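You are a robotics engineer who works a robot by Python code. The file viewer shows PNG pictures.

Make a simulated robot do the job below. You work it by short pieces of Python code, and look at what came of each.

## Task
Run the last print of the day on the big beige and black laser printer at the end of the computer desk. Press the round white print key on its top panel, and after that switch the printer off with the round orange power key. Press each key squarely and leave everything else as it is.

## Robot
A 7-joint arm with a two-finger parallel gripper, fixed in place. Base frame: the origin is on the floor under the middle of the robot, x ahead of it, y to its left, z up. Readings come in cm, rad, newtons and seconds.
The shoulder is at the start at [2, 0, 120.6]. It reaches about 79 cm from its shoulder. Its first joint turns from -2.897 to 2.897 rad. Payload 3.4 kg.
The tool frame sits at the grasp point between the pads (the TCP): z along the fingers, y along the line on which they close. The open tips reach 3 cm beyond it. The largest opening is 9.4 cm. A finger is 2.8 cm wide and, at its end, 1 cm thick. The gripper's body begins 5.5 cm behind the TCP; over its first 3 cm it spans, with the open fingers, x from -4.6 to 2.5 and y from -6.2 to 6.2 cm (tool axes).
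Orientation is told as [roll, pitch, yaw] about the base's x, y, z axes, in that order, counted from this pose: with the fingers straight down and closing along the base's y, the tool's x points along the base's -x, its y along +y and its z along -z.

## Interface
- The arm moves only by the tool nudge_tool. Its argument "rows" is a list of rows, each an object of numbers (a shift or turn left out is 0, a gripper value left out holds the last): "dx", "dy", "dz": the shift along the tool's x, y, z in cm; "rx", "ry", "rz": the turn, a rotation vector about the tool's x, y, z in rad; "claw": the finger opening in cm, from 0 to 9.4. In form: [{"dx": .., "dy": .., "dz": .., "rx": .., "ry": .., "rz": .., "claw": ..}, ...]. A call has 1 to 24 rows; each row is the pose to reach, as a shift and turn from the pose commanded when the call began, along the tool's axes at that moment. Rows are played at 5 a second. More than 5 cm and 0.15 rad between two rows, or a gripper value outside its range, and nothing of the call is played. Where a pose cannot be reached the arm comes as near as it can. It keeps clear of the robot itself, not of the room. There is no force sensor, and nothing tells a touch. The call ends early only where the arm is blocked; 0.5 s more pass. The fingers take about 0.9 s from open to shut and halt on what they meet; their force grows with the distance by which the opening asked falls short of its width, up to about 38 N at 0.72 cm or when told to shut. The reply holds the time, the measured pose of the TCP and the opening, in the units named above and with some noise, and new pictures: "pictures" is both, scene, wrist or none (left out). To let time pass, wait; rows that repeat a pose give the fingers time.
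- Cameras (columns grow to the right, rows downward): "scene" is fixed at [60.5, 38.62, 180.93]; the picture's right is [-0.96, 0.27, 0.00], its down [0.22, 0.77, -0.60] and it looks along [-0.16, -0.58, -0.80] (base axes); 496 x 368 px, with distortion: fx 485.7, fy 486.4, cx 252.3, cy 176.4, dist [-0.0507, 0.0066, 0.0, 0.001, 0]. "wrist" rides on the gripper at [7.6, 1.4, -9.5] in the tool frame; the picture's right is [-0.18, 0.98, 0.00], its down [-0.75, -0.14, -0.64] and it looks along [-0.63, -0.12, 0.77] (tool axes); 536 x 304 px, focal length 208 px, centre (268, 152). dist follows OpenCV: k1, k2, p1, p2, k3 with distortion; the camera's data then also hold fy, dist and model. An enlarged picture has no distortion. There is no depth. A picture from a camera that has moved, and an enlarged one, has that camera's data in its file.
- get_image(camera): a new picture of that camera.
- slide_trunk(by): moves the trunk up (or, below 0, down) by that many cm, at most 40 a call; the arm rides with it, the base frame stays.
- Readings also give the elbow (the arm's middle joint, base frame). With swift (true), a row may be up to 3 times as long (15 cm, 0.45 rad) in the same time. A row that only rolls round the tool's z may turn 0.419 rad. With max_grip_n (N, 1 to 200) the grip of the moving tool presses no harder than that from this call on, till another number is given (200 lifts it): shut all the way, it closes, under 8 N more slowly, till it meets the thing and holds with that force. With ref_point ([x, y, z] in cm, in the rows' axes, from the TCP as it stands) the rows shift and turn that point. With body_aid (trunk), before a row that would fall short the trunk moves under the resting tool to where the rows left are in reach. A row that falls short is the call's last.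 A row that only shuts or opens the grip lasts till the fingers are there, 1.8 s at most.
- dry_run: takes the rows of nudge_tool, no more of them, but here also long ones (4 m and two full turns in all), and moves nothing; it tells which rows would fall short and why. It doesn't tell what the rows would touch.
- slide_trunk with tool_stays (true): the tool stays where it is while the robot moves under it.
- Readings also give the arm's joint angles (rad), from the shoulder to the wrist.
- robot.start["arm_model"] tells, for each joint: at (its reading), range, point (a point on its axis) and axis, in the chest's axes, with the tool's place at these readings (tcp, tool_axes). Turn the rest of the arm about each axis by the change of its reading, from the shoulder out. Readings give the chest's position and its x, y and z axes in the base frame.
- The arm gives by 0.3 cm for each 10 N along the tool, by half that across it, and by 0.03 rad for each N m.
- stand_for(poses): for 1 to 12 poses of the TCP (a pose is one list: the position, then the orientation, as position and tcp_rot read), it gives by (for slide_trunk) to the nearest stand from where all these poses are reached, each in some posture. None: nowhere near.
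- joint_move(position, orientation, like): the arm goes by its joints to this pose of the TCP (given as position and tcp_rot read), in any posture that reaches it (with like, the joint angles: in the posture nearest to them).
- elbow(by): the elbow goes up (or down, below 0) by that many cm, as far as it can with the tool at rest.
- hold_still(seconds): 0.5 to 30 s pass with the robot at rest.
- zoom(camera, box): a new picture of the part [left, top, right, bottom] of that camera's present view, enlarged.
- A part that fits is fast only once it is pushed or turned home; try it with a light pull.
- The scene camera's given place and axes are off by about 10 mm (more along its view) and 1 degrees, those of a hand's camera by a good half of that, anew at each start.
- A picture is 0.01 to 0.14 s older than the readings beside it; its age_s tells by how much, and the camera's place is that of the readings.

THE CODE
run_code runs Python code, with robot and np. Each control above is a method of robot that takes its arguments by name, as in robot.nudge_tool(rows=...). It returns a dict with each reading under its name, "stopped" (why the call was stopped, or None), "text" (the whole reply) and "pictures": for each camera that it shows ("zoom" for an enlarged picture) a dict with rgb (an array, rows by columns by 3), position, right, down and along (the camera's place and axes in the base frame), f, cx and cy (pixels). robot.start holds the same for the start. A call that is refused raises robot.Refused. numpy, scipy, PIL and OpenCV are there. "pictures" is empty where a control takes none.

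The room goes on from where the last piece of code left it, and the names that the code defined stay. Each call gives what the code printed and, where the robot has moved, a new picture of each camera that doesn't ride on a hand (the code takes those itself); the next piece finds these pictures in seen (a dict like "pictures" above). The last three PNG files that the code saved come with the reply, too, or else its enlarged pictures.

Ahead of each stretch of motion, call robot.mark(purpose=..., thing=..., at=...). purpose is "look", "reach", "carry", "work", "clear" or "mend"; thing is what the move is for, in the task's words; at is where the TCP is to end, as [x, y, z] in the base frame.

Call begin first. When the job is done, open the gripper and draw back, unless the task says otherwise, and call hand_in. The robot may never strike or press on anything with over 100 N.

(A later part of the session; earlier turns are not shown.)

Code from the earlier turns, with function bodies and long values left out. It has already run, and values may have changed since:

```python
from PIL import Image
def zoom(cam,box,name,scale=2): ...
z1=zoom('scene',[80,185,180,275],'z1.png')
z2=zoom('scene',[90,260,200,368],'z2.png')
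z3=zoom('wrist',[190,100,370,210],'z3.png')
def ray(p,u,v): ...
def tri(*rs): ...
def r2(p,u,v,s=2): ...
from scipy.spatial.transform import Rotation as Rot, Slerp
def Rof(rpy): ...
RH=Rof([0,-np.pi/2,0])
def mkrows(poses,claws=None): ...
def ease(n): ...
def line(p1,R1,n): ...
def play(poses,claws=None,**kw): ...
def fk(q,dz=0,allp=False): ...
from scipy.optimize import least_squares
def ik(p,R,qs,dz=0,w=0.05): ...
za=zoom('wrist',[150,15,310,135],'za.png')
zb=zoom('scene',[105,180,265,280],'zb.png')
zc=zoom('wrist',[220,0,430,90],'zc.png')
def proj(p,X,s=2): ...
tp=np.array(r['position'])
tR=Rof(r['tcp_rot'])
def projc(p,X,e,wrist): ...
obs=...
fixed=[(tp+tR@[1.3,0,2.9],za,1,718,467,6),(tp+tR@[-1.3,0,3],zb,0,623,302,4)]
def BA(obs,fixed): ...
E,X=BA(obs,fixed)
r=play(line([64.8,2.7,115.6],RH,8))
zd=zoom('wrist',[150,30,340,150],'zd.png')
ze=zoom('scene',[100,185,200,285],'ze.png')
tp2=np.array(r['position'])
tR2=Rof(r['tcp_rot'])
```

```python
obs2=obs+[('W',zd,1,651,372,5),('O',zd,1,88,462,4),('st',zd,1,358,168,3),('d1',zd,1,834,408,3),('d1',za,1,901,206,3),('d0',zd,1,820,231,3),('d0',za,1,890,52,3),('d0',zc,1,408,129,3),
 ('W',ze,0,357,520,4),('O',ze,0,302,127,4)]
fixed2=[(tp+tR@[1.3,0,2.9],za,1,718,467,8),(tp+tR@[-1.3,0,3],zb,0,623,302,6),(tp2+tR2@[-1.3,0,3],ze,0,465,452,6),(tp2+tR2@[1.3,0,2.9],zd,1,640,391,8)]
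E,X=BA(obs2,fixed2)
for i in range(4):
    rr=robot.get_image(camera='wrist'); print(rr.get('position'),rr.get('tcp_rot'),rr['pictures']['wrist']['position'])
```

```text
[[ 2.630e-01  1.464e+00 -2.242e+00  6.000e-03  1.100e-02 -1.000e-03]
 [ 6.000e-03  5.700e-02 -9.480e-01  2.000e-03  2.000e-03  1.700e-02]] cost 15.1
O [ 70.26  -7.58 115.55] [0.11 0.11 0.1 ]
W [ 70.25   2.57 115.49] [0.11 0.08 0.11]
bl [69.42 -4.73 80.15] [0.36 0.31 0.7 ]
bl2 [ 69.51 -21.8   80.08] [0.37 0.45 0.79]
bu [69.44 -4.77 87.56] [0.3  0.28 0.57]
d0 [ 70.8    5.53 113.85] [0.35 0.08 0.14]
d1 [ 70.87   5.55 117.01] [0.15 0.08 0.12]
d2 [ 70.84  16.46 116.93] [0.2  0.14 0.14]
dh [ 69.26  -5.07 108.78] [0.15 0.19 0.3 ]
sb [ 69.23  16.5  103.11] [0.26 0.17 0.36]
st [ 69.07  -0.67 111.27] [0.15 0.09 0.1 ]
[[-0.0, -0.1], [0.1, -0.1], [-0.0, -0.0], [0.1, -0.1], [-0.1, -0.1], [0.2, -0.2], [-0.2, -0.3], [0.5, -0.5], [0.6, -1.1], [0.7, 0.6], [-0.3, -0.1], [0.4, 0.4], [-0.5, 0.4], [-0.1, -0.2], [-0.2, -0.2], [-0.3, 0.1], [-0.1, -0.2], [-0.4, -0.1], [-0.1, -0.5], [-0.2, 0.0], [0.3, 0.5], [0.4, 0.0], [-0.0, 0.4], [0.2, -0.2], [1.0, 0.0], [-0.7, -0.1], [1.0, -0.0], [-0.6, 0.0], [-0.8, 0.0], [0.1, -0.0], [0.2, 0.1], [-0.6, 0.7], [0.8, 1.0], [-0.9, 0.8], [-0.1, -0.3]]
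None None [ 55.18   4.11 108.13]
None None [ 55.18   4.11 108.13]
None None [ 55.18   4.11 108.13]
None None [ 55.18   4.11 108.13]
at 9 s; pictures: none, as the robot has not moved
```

```python
robot.mark(purpose='work',thing='round white print key',at=[68.0,2.65,115.45])
r=play([(np.array([x,2.65,115.45]),RH) for x in (65.4,66.3,67.0,67.5,67.85,68.0)])
zf=zoom('scene',[105,225,175,295],'zf.png')
wp=robot.get_image(camera='wrist')['pictures']['wrist']
Image.fromarray(wp['rgb']).resize((1072,608),Image.LANCZOS).rotate(180).save('wp.png')
robot.mark(purpose='clear',thing='round white print key',at=[64.5,2.65,115.45])
r=play(line([64.5,2.65,115.45],RH,4))
wq=robot.get_image(camera='wrist')['pictures']['wrist']
Image.fromarray(wq['rgb']).resize((1072,608),Image.LANCZOS).rotate(180).save('wq.png')
```

```text
time: 10.8
position: [67.57, 2.68, 115.64]
tcp_rot: [1.311, -1.567, -1.314]
width: 0.0
joint angles: [-0.377, 0.651, -0.539, 1.482, -0.07, -0.508, 0.286]
elbow: [22.89, 6.37, 124.13]
joints allow a turn about the tool's z of: [5.061, -5.061]
trunk travel left (down, up): [-12.5, 26.1]
chest position: [0.06, 0.17, 100.54]
chest axes: [[1.0, 0.0001, -0.0006], [-0.0001, 1.0, -0.0011], [0.0006, 0.0011, 1.0]]
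zf.png {'position': array([ 60.5 ,  38.62, 180.93]), 'right': array([-0.9629,  0.27  ,  0.    ]), 'down': array([ 0.2152,  0.7672, -0.6042]), 'along': array([-0.1632, -0.5817, -0.7968]), 'f': 2532.0, 'cx': 837.1, 'cy': -253.7, 'age_s': 0.028} (369, 496, 3)
time: 11.9
position: [64.34, 2.59, 115.59]
tcp_rot: [2.386, -1.569, -2.387]
width: 0.0
joint angles: [-0.422, 0.555, -0.543, 1.658, -0.054, -0.592, 0.25]
elbow: [20.29, 6.39, 126.24]
joints allow a turn about the tool's z of: [2.967, -4.712]
trunk travel left (down, up): [-12.5, 26.1]
chest position: [0.19, 0.09, 100.6]
chest axes: [[1.0, -0.0001, -0.0015], [0.0001, 1.0, -0.0009], [0.0015, 0.0009, 1.0]]
at 12 s; pictures: scene, zf.png, wp.png, wq.png
```

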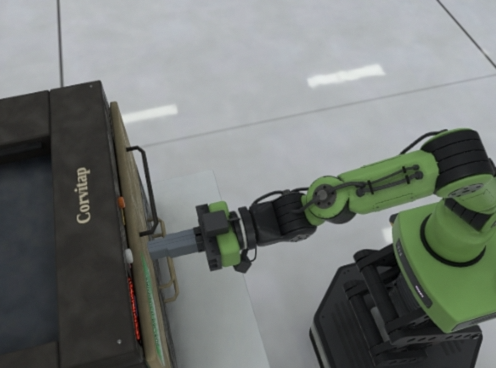

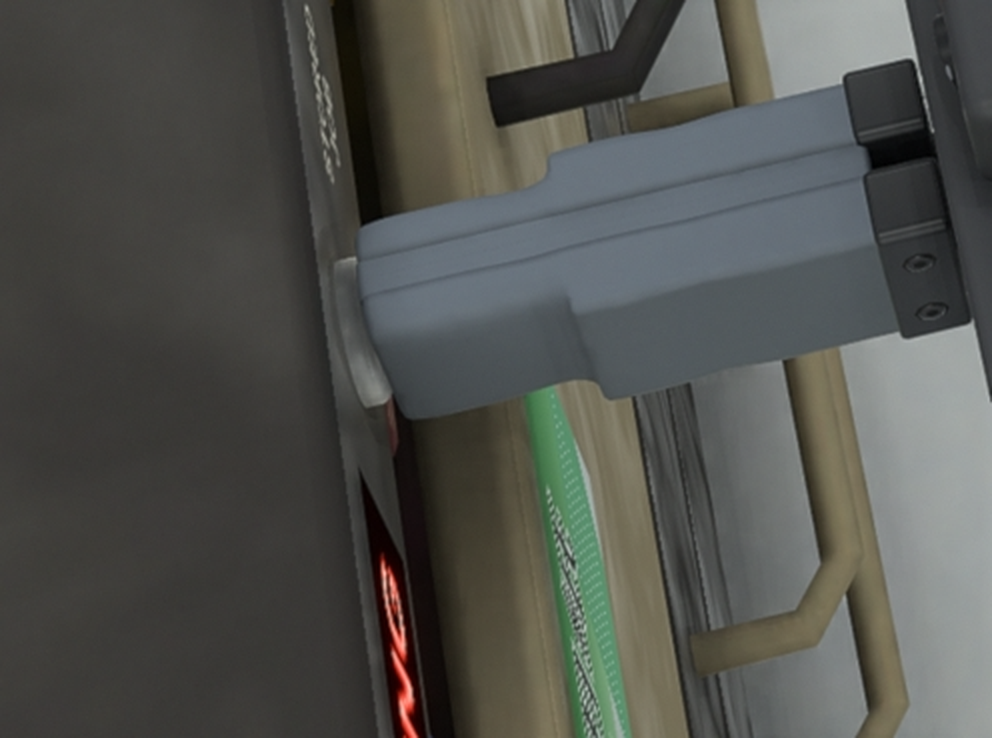

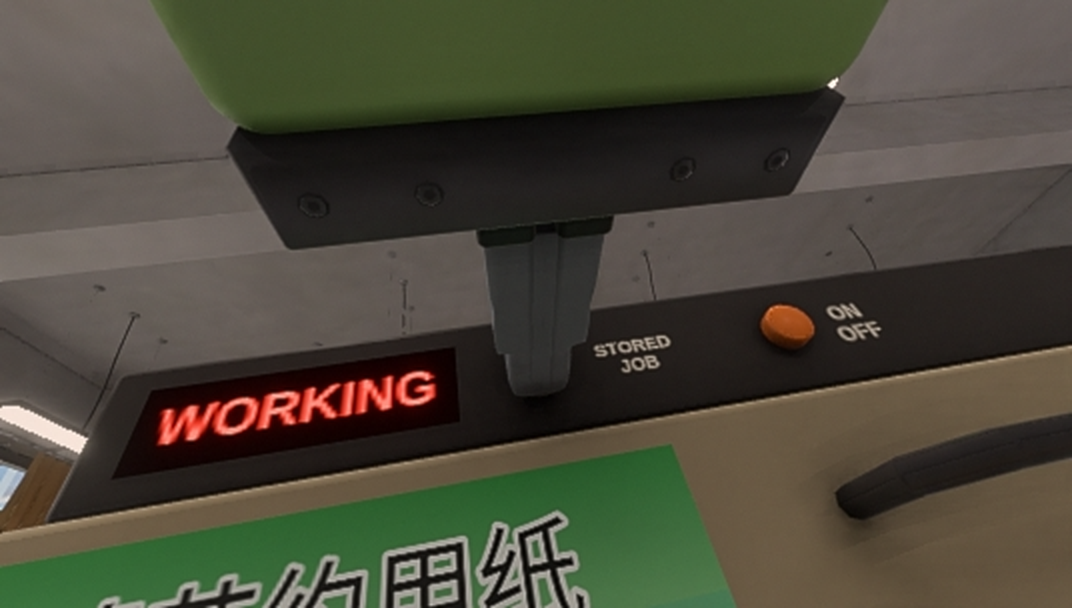

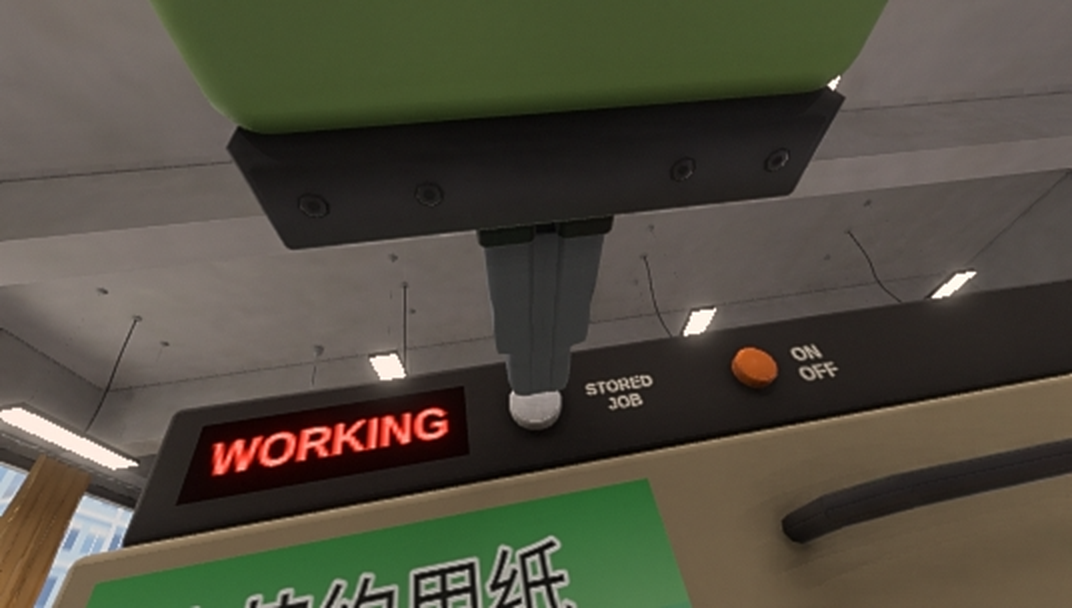

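```python
robot.mark(purpose='reach',thing='round orange power key',at=[64.5,-7.5,115.45])
r=play(line([64.5,-7.5,115.45],RH,7))
def wsave(name):
    w=robot.get_image(camera='wrist')['pictures']['wrist']
    Image.fromarray(w['rgb']).resize((1072,608),Image.LANCZOS).rotate(180).save(name); return w
wa=wsave('wa.png')
tp3=np.array(r['position']);tR3=Rof(r['tcp_rot'])
zg=zoom('scene',[100,170,190,260],'zg.png')
print(robot.hold_still(seconds=3)['time'])
wb=wsave('wb.png')
```

```text
time: 13.8
position: [64.45, -7.59, 115.51]
tcp_rot: [2.161, -1.568, -2.162]
width: 0.0
joint angles: [-0.176, 0.593, -0.649, 1.607, -0.443, -0.62, 0.105]
elbow: [22.4, 1.51, 125.67]
joints allow a turn about the tool's z of: [3.316, -5.236]
trunk travel left (down, up): [-12.5, 26.1]
chest position: [0.2, 0.06, 100.59]
chest axes: [[1.0, 0.0, -0.0017], [0.0, 1.0, -0.0006], [0.0017, 0.0006, 1.0]]
zg.png {'position': array([ 60.5 ,  38.62, 180.93]), 'right': array([-0.9629,  0.27  ,  0.    ]), 'down': array([ 0.2152,  0.7672, -0.6042]), 'along': array([-0.1632, -0.5817, -0.7968]), 'f': 1980.2, 'cx': 687.9, 'cy': 26.0, 'age_s': 0.048} (369, 496, 3)
16.8
at 17 s; pictures: scene, wa.png, zg.png, wb.png
```

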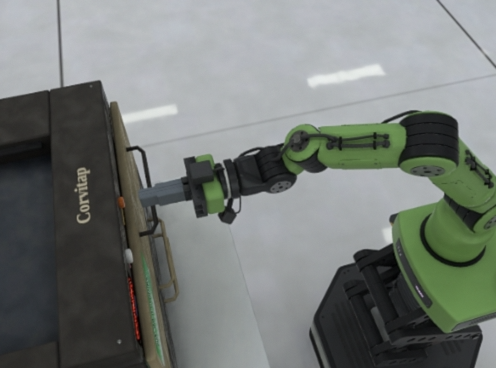

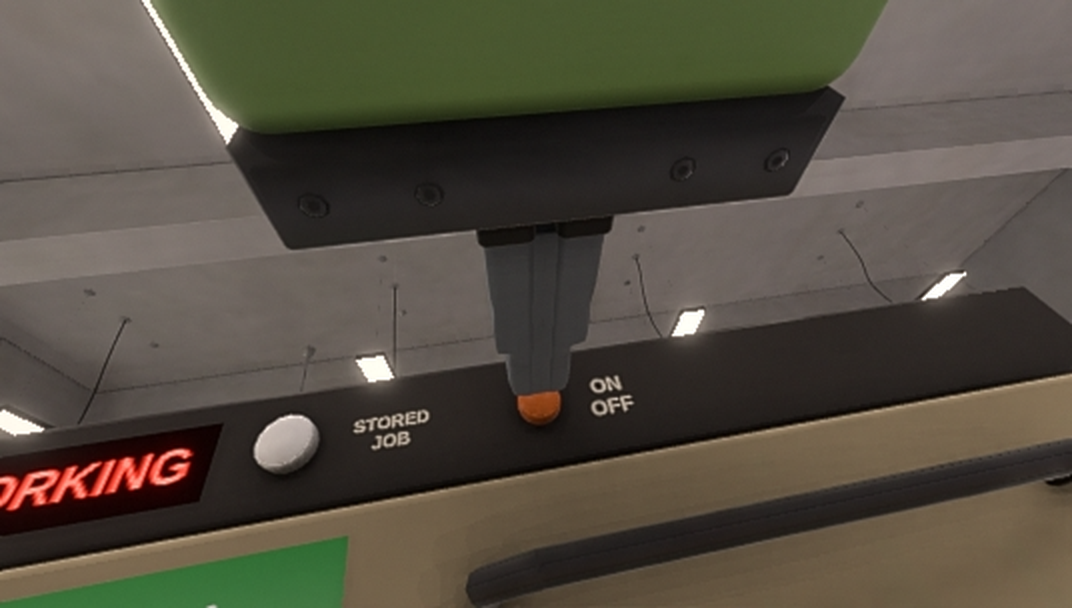

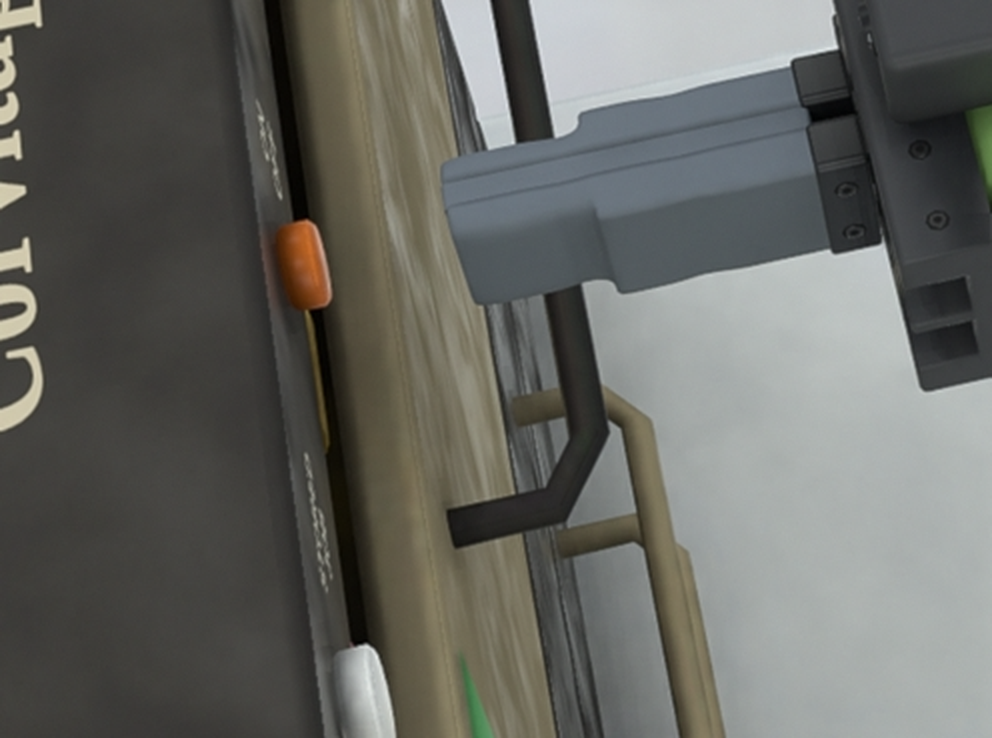

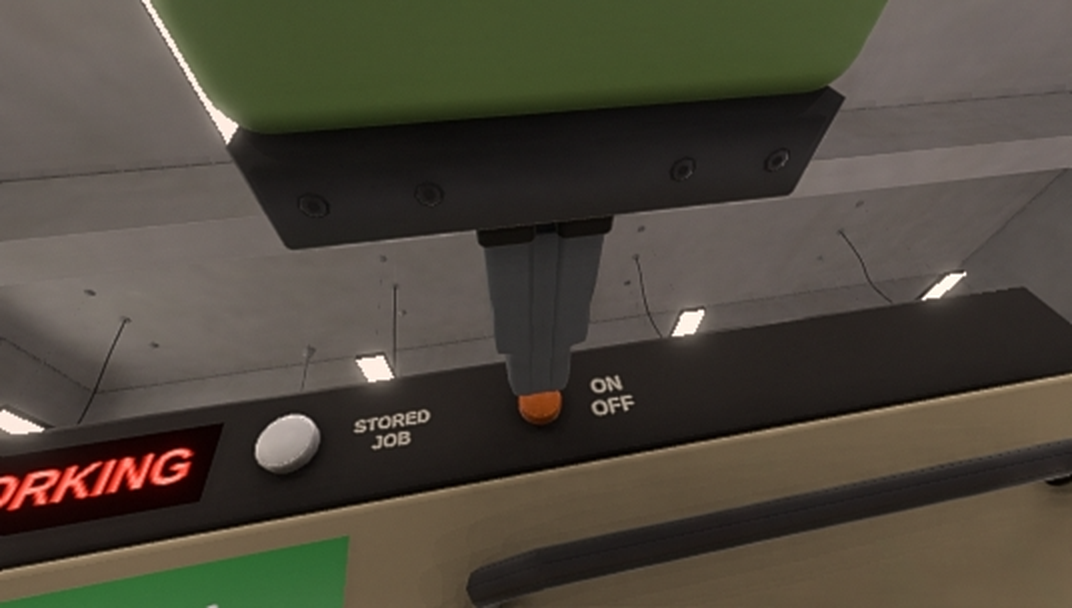

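```python
def dmask(w):
    a=w['rgb'][20:100,410:536].astype(int)
    return (a[...,0]>150)&(a[...,0]-a[...,1]>50)
m0=dmask(wb)
for i in range(20):
    t=robot.hold_still(seconds=1.5)['time']
    w=robot.get_image(camera='wrist')['pictures']['wrist']
    m=dmask(w); iou=(m&m0).sum()/max(1,(m|m0).sum()); print(t,round(iou,2),m.sum())
    if iou<0.55: break
wc=wsave('wc.png')
```

```text
18.3 1.0 1011
19.8 0.44 791
at 20 s; pictures: scene, wc.png
```

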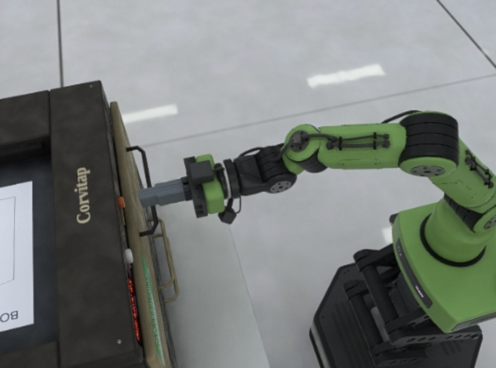

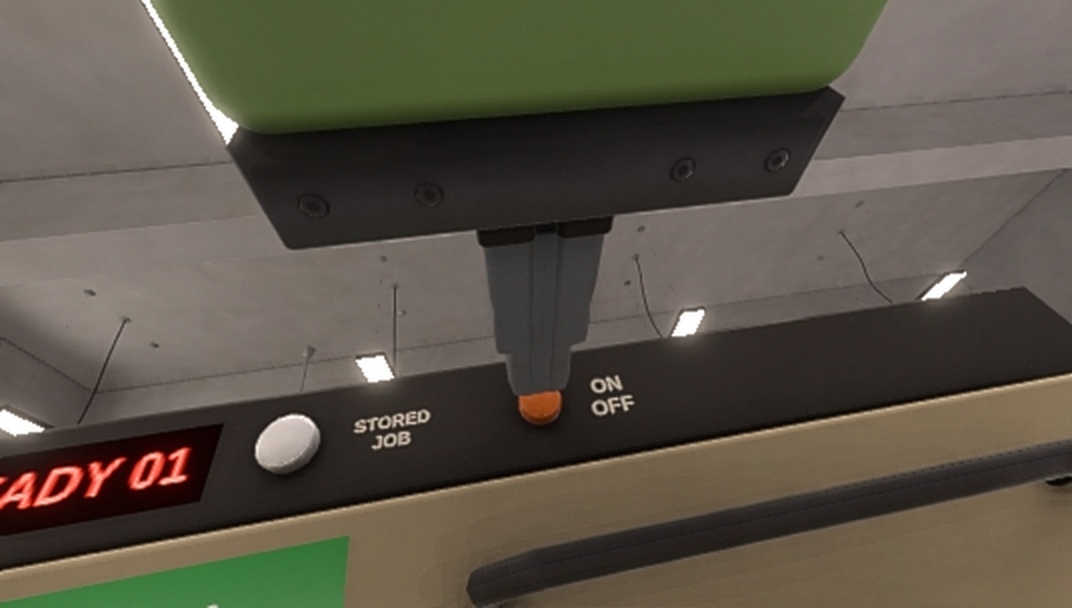

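```python
robot.mark(purpose='work',thing='round orange power key',at=[67.95,-7.55,115.45])
r=play([(np.array([x,-7.55,115.45]),RH) for x in (65.2,66.2,67.0,67.5,67.8,67.95)])
zh=zoom('scene',[100,170,170,240],'zh.png')
wd=wsave('wd.png')
robot.mark(purpose='clear',thing='round orange power key',at=[64.0,-7.55,115.45])
r=play(line([64.0,-7.55,115.45],RH,4))
we=wsave('we.png')
```

```text
time: 21.1
position: [67.67, -7.59, 115.58]
tcp_rot: [1.899, -1.568, -1.903]
width: 0.0
joint angles: [-0.141, 0.682, -0.618, 1.431, -0.394, -0.548, 0.188]
elbow: [24.65, 1.25, 123.59]
joints allow a turn about the tool's z of: [4.887, -5.411]
trunk travel left (down, up): [-12.5, 26.1]
chest position: [0.14, 0.13, 100.49]
chest axes: [[1.0, 0.0, -0.0005], [0.0, 1.0, -0.0006], [0.0005, 0.0006, 1.0]]
zh.png {'position': array([ 60.5 ,  38.62, 180.93]), 'right': array([-0.9629,  0.27  ,  0.    ]), 'down': array([ 0.2152,  0.7672, -0.6042]), 'along': array([-0.1632, -0.5817, -0.7968]), 'f': 2547.4, 'cx': 866.2, 'cy': 33.4, 'age_s': 0.039} (369, 496, 3)
time: 22.4
position: [63.96, -7.71, 115.48]
tcp_rot: [2.388, -1.568, -2.392]
width: 0.0
joint angles: [-0.169, 0.578, -0.641, 1.632, -0.452, -0.628, 0.084]
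elbow: [22.17, 1.26, 125.91]
joints allow a turn about the tool's z of: [3.142, -5.236]
trunk travel left (down, up): [-12.5, 26.1]
chest position: [0.18, 0.08, 100.5]
chest axes: [[1.0, 0.0, -0.0017], [0.0, 1.0, -0.0006], [0.0017, 0.0006, 1.0]]
at 22 s; pictures: scene, zh.png, wd.png, we.png
```

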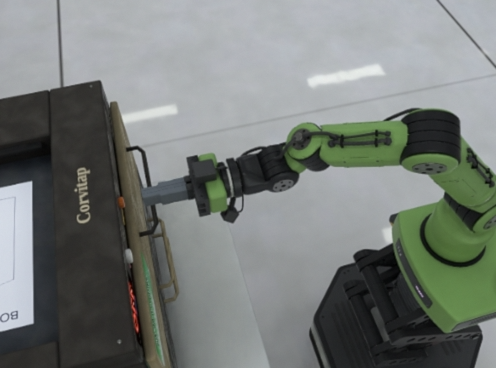

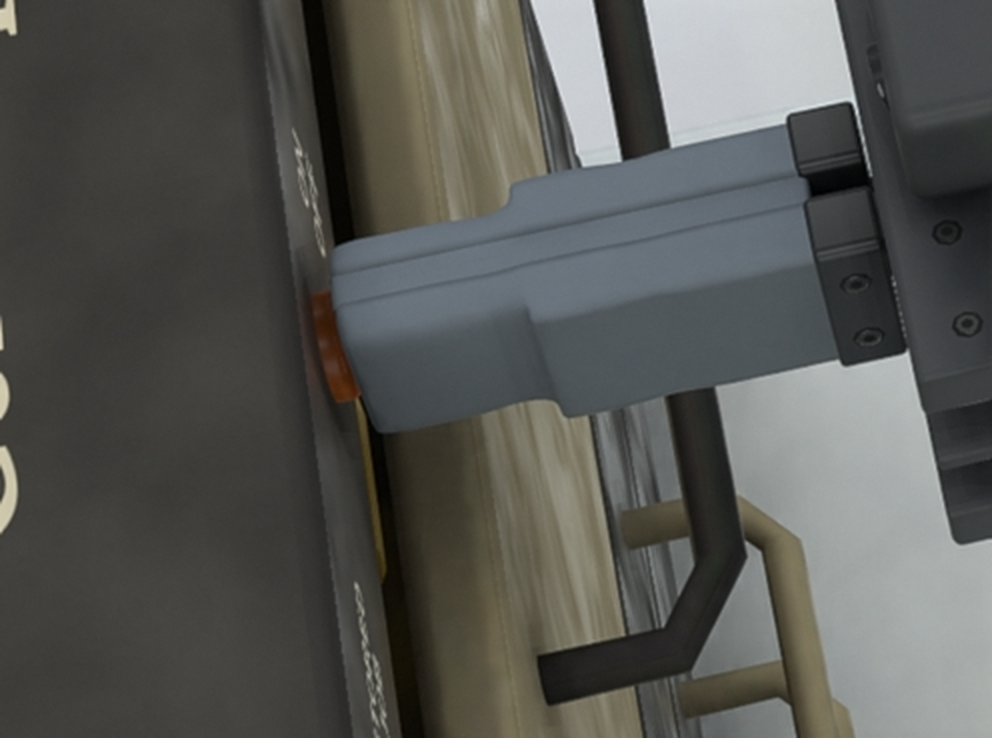

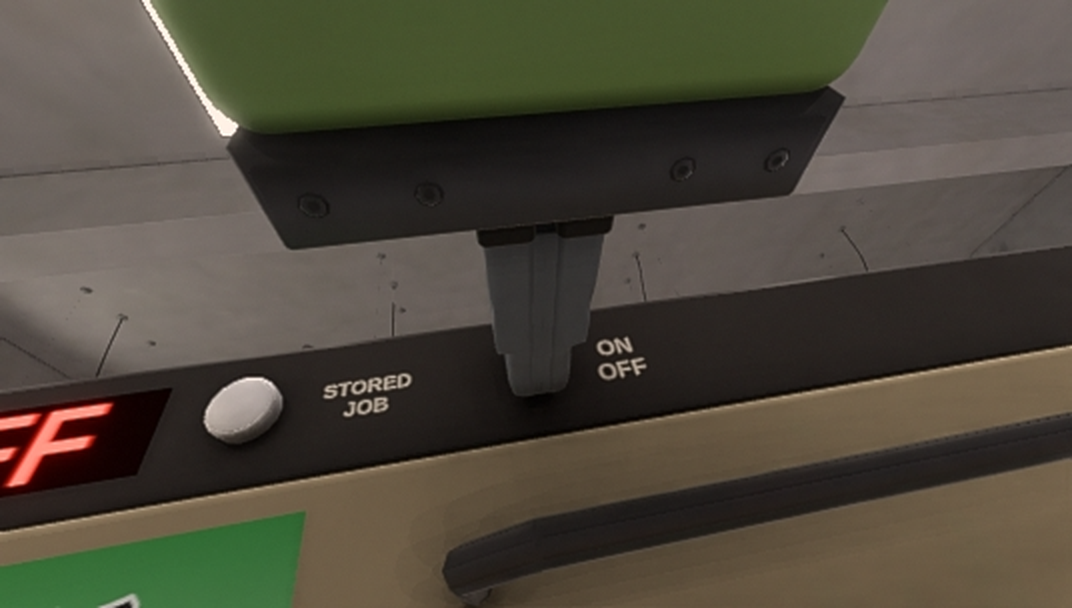

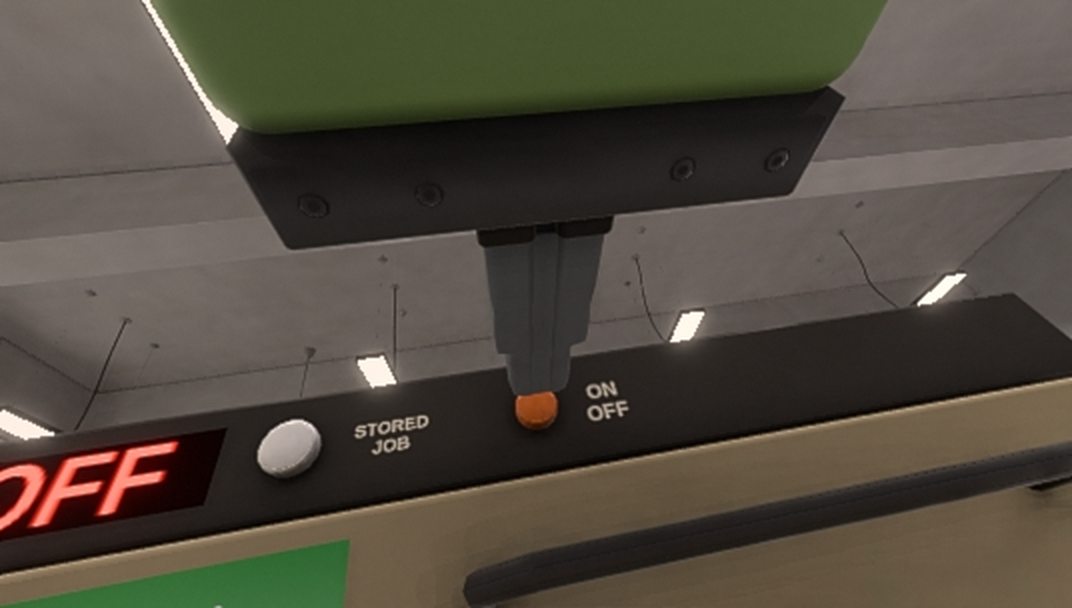

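```python
robot.mark(purpose='clear',thing='laser printer',at=[52,-5,117.5])
P=line([52,-5,117.5],RH,8)
d=robot.dry_run(rows=mkrows(P)); print(d['text'])
if 'every row' in d['text']:
    r=play(P,claws=[0,1.5,3.5,5.5,7.5,9.4,9.4,9.4])
wf=wsave('wf.png')
```

```text
every row is in reach
time: 24.4
position: [52.0, -5.18, 117.56]
tcp_rot: [1.487, -1.568, -1.49]
width: 9.36
joint angles: [-0.295, 0.19, -0.654, 2.133, -0.461, -0.703, -0.185]
elbow: [11.4, 0.59, 131.7]
joints allow a turn about the tool's z of: [3.142, -2.793]
trunk travel left (down, up): [-12.5, 26.1]
chest position: [0.13, 0.02, 100.6]
chest axes: [[1.0, 0.0, -0.0011], [0.0, 1.0, -0.0006], [0.0011, 0.0006, 1.0]]
at 24 s; pictures: scene, wf.png
```

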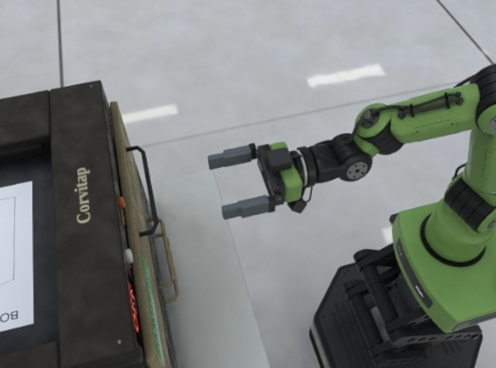

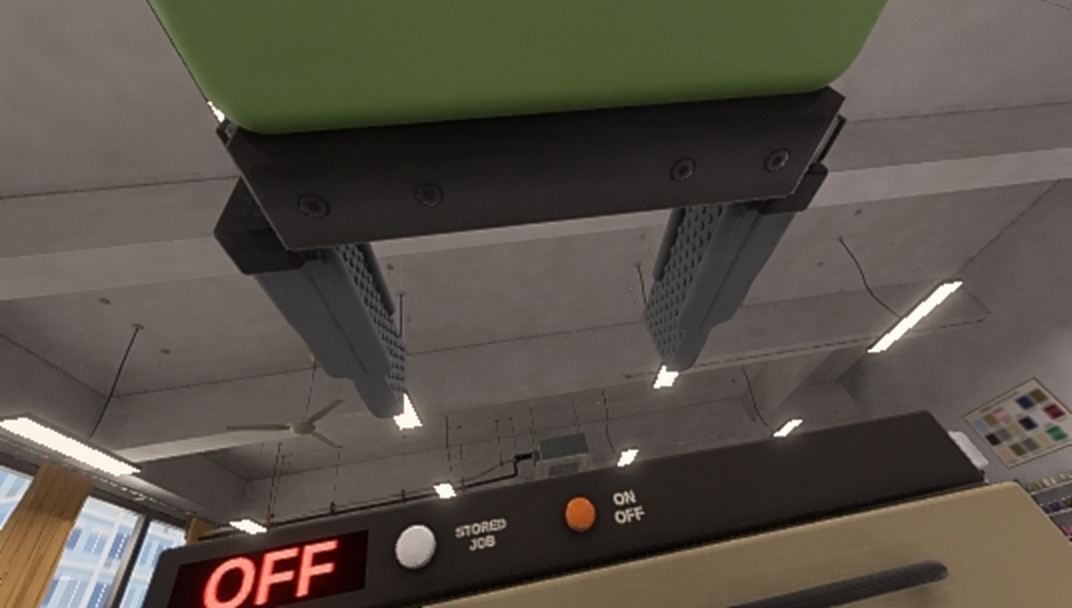

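Request:
hand_in()

```text
Handed in.
```

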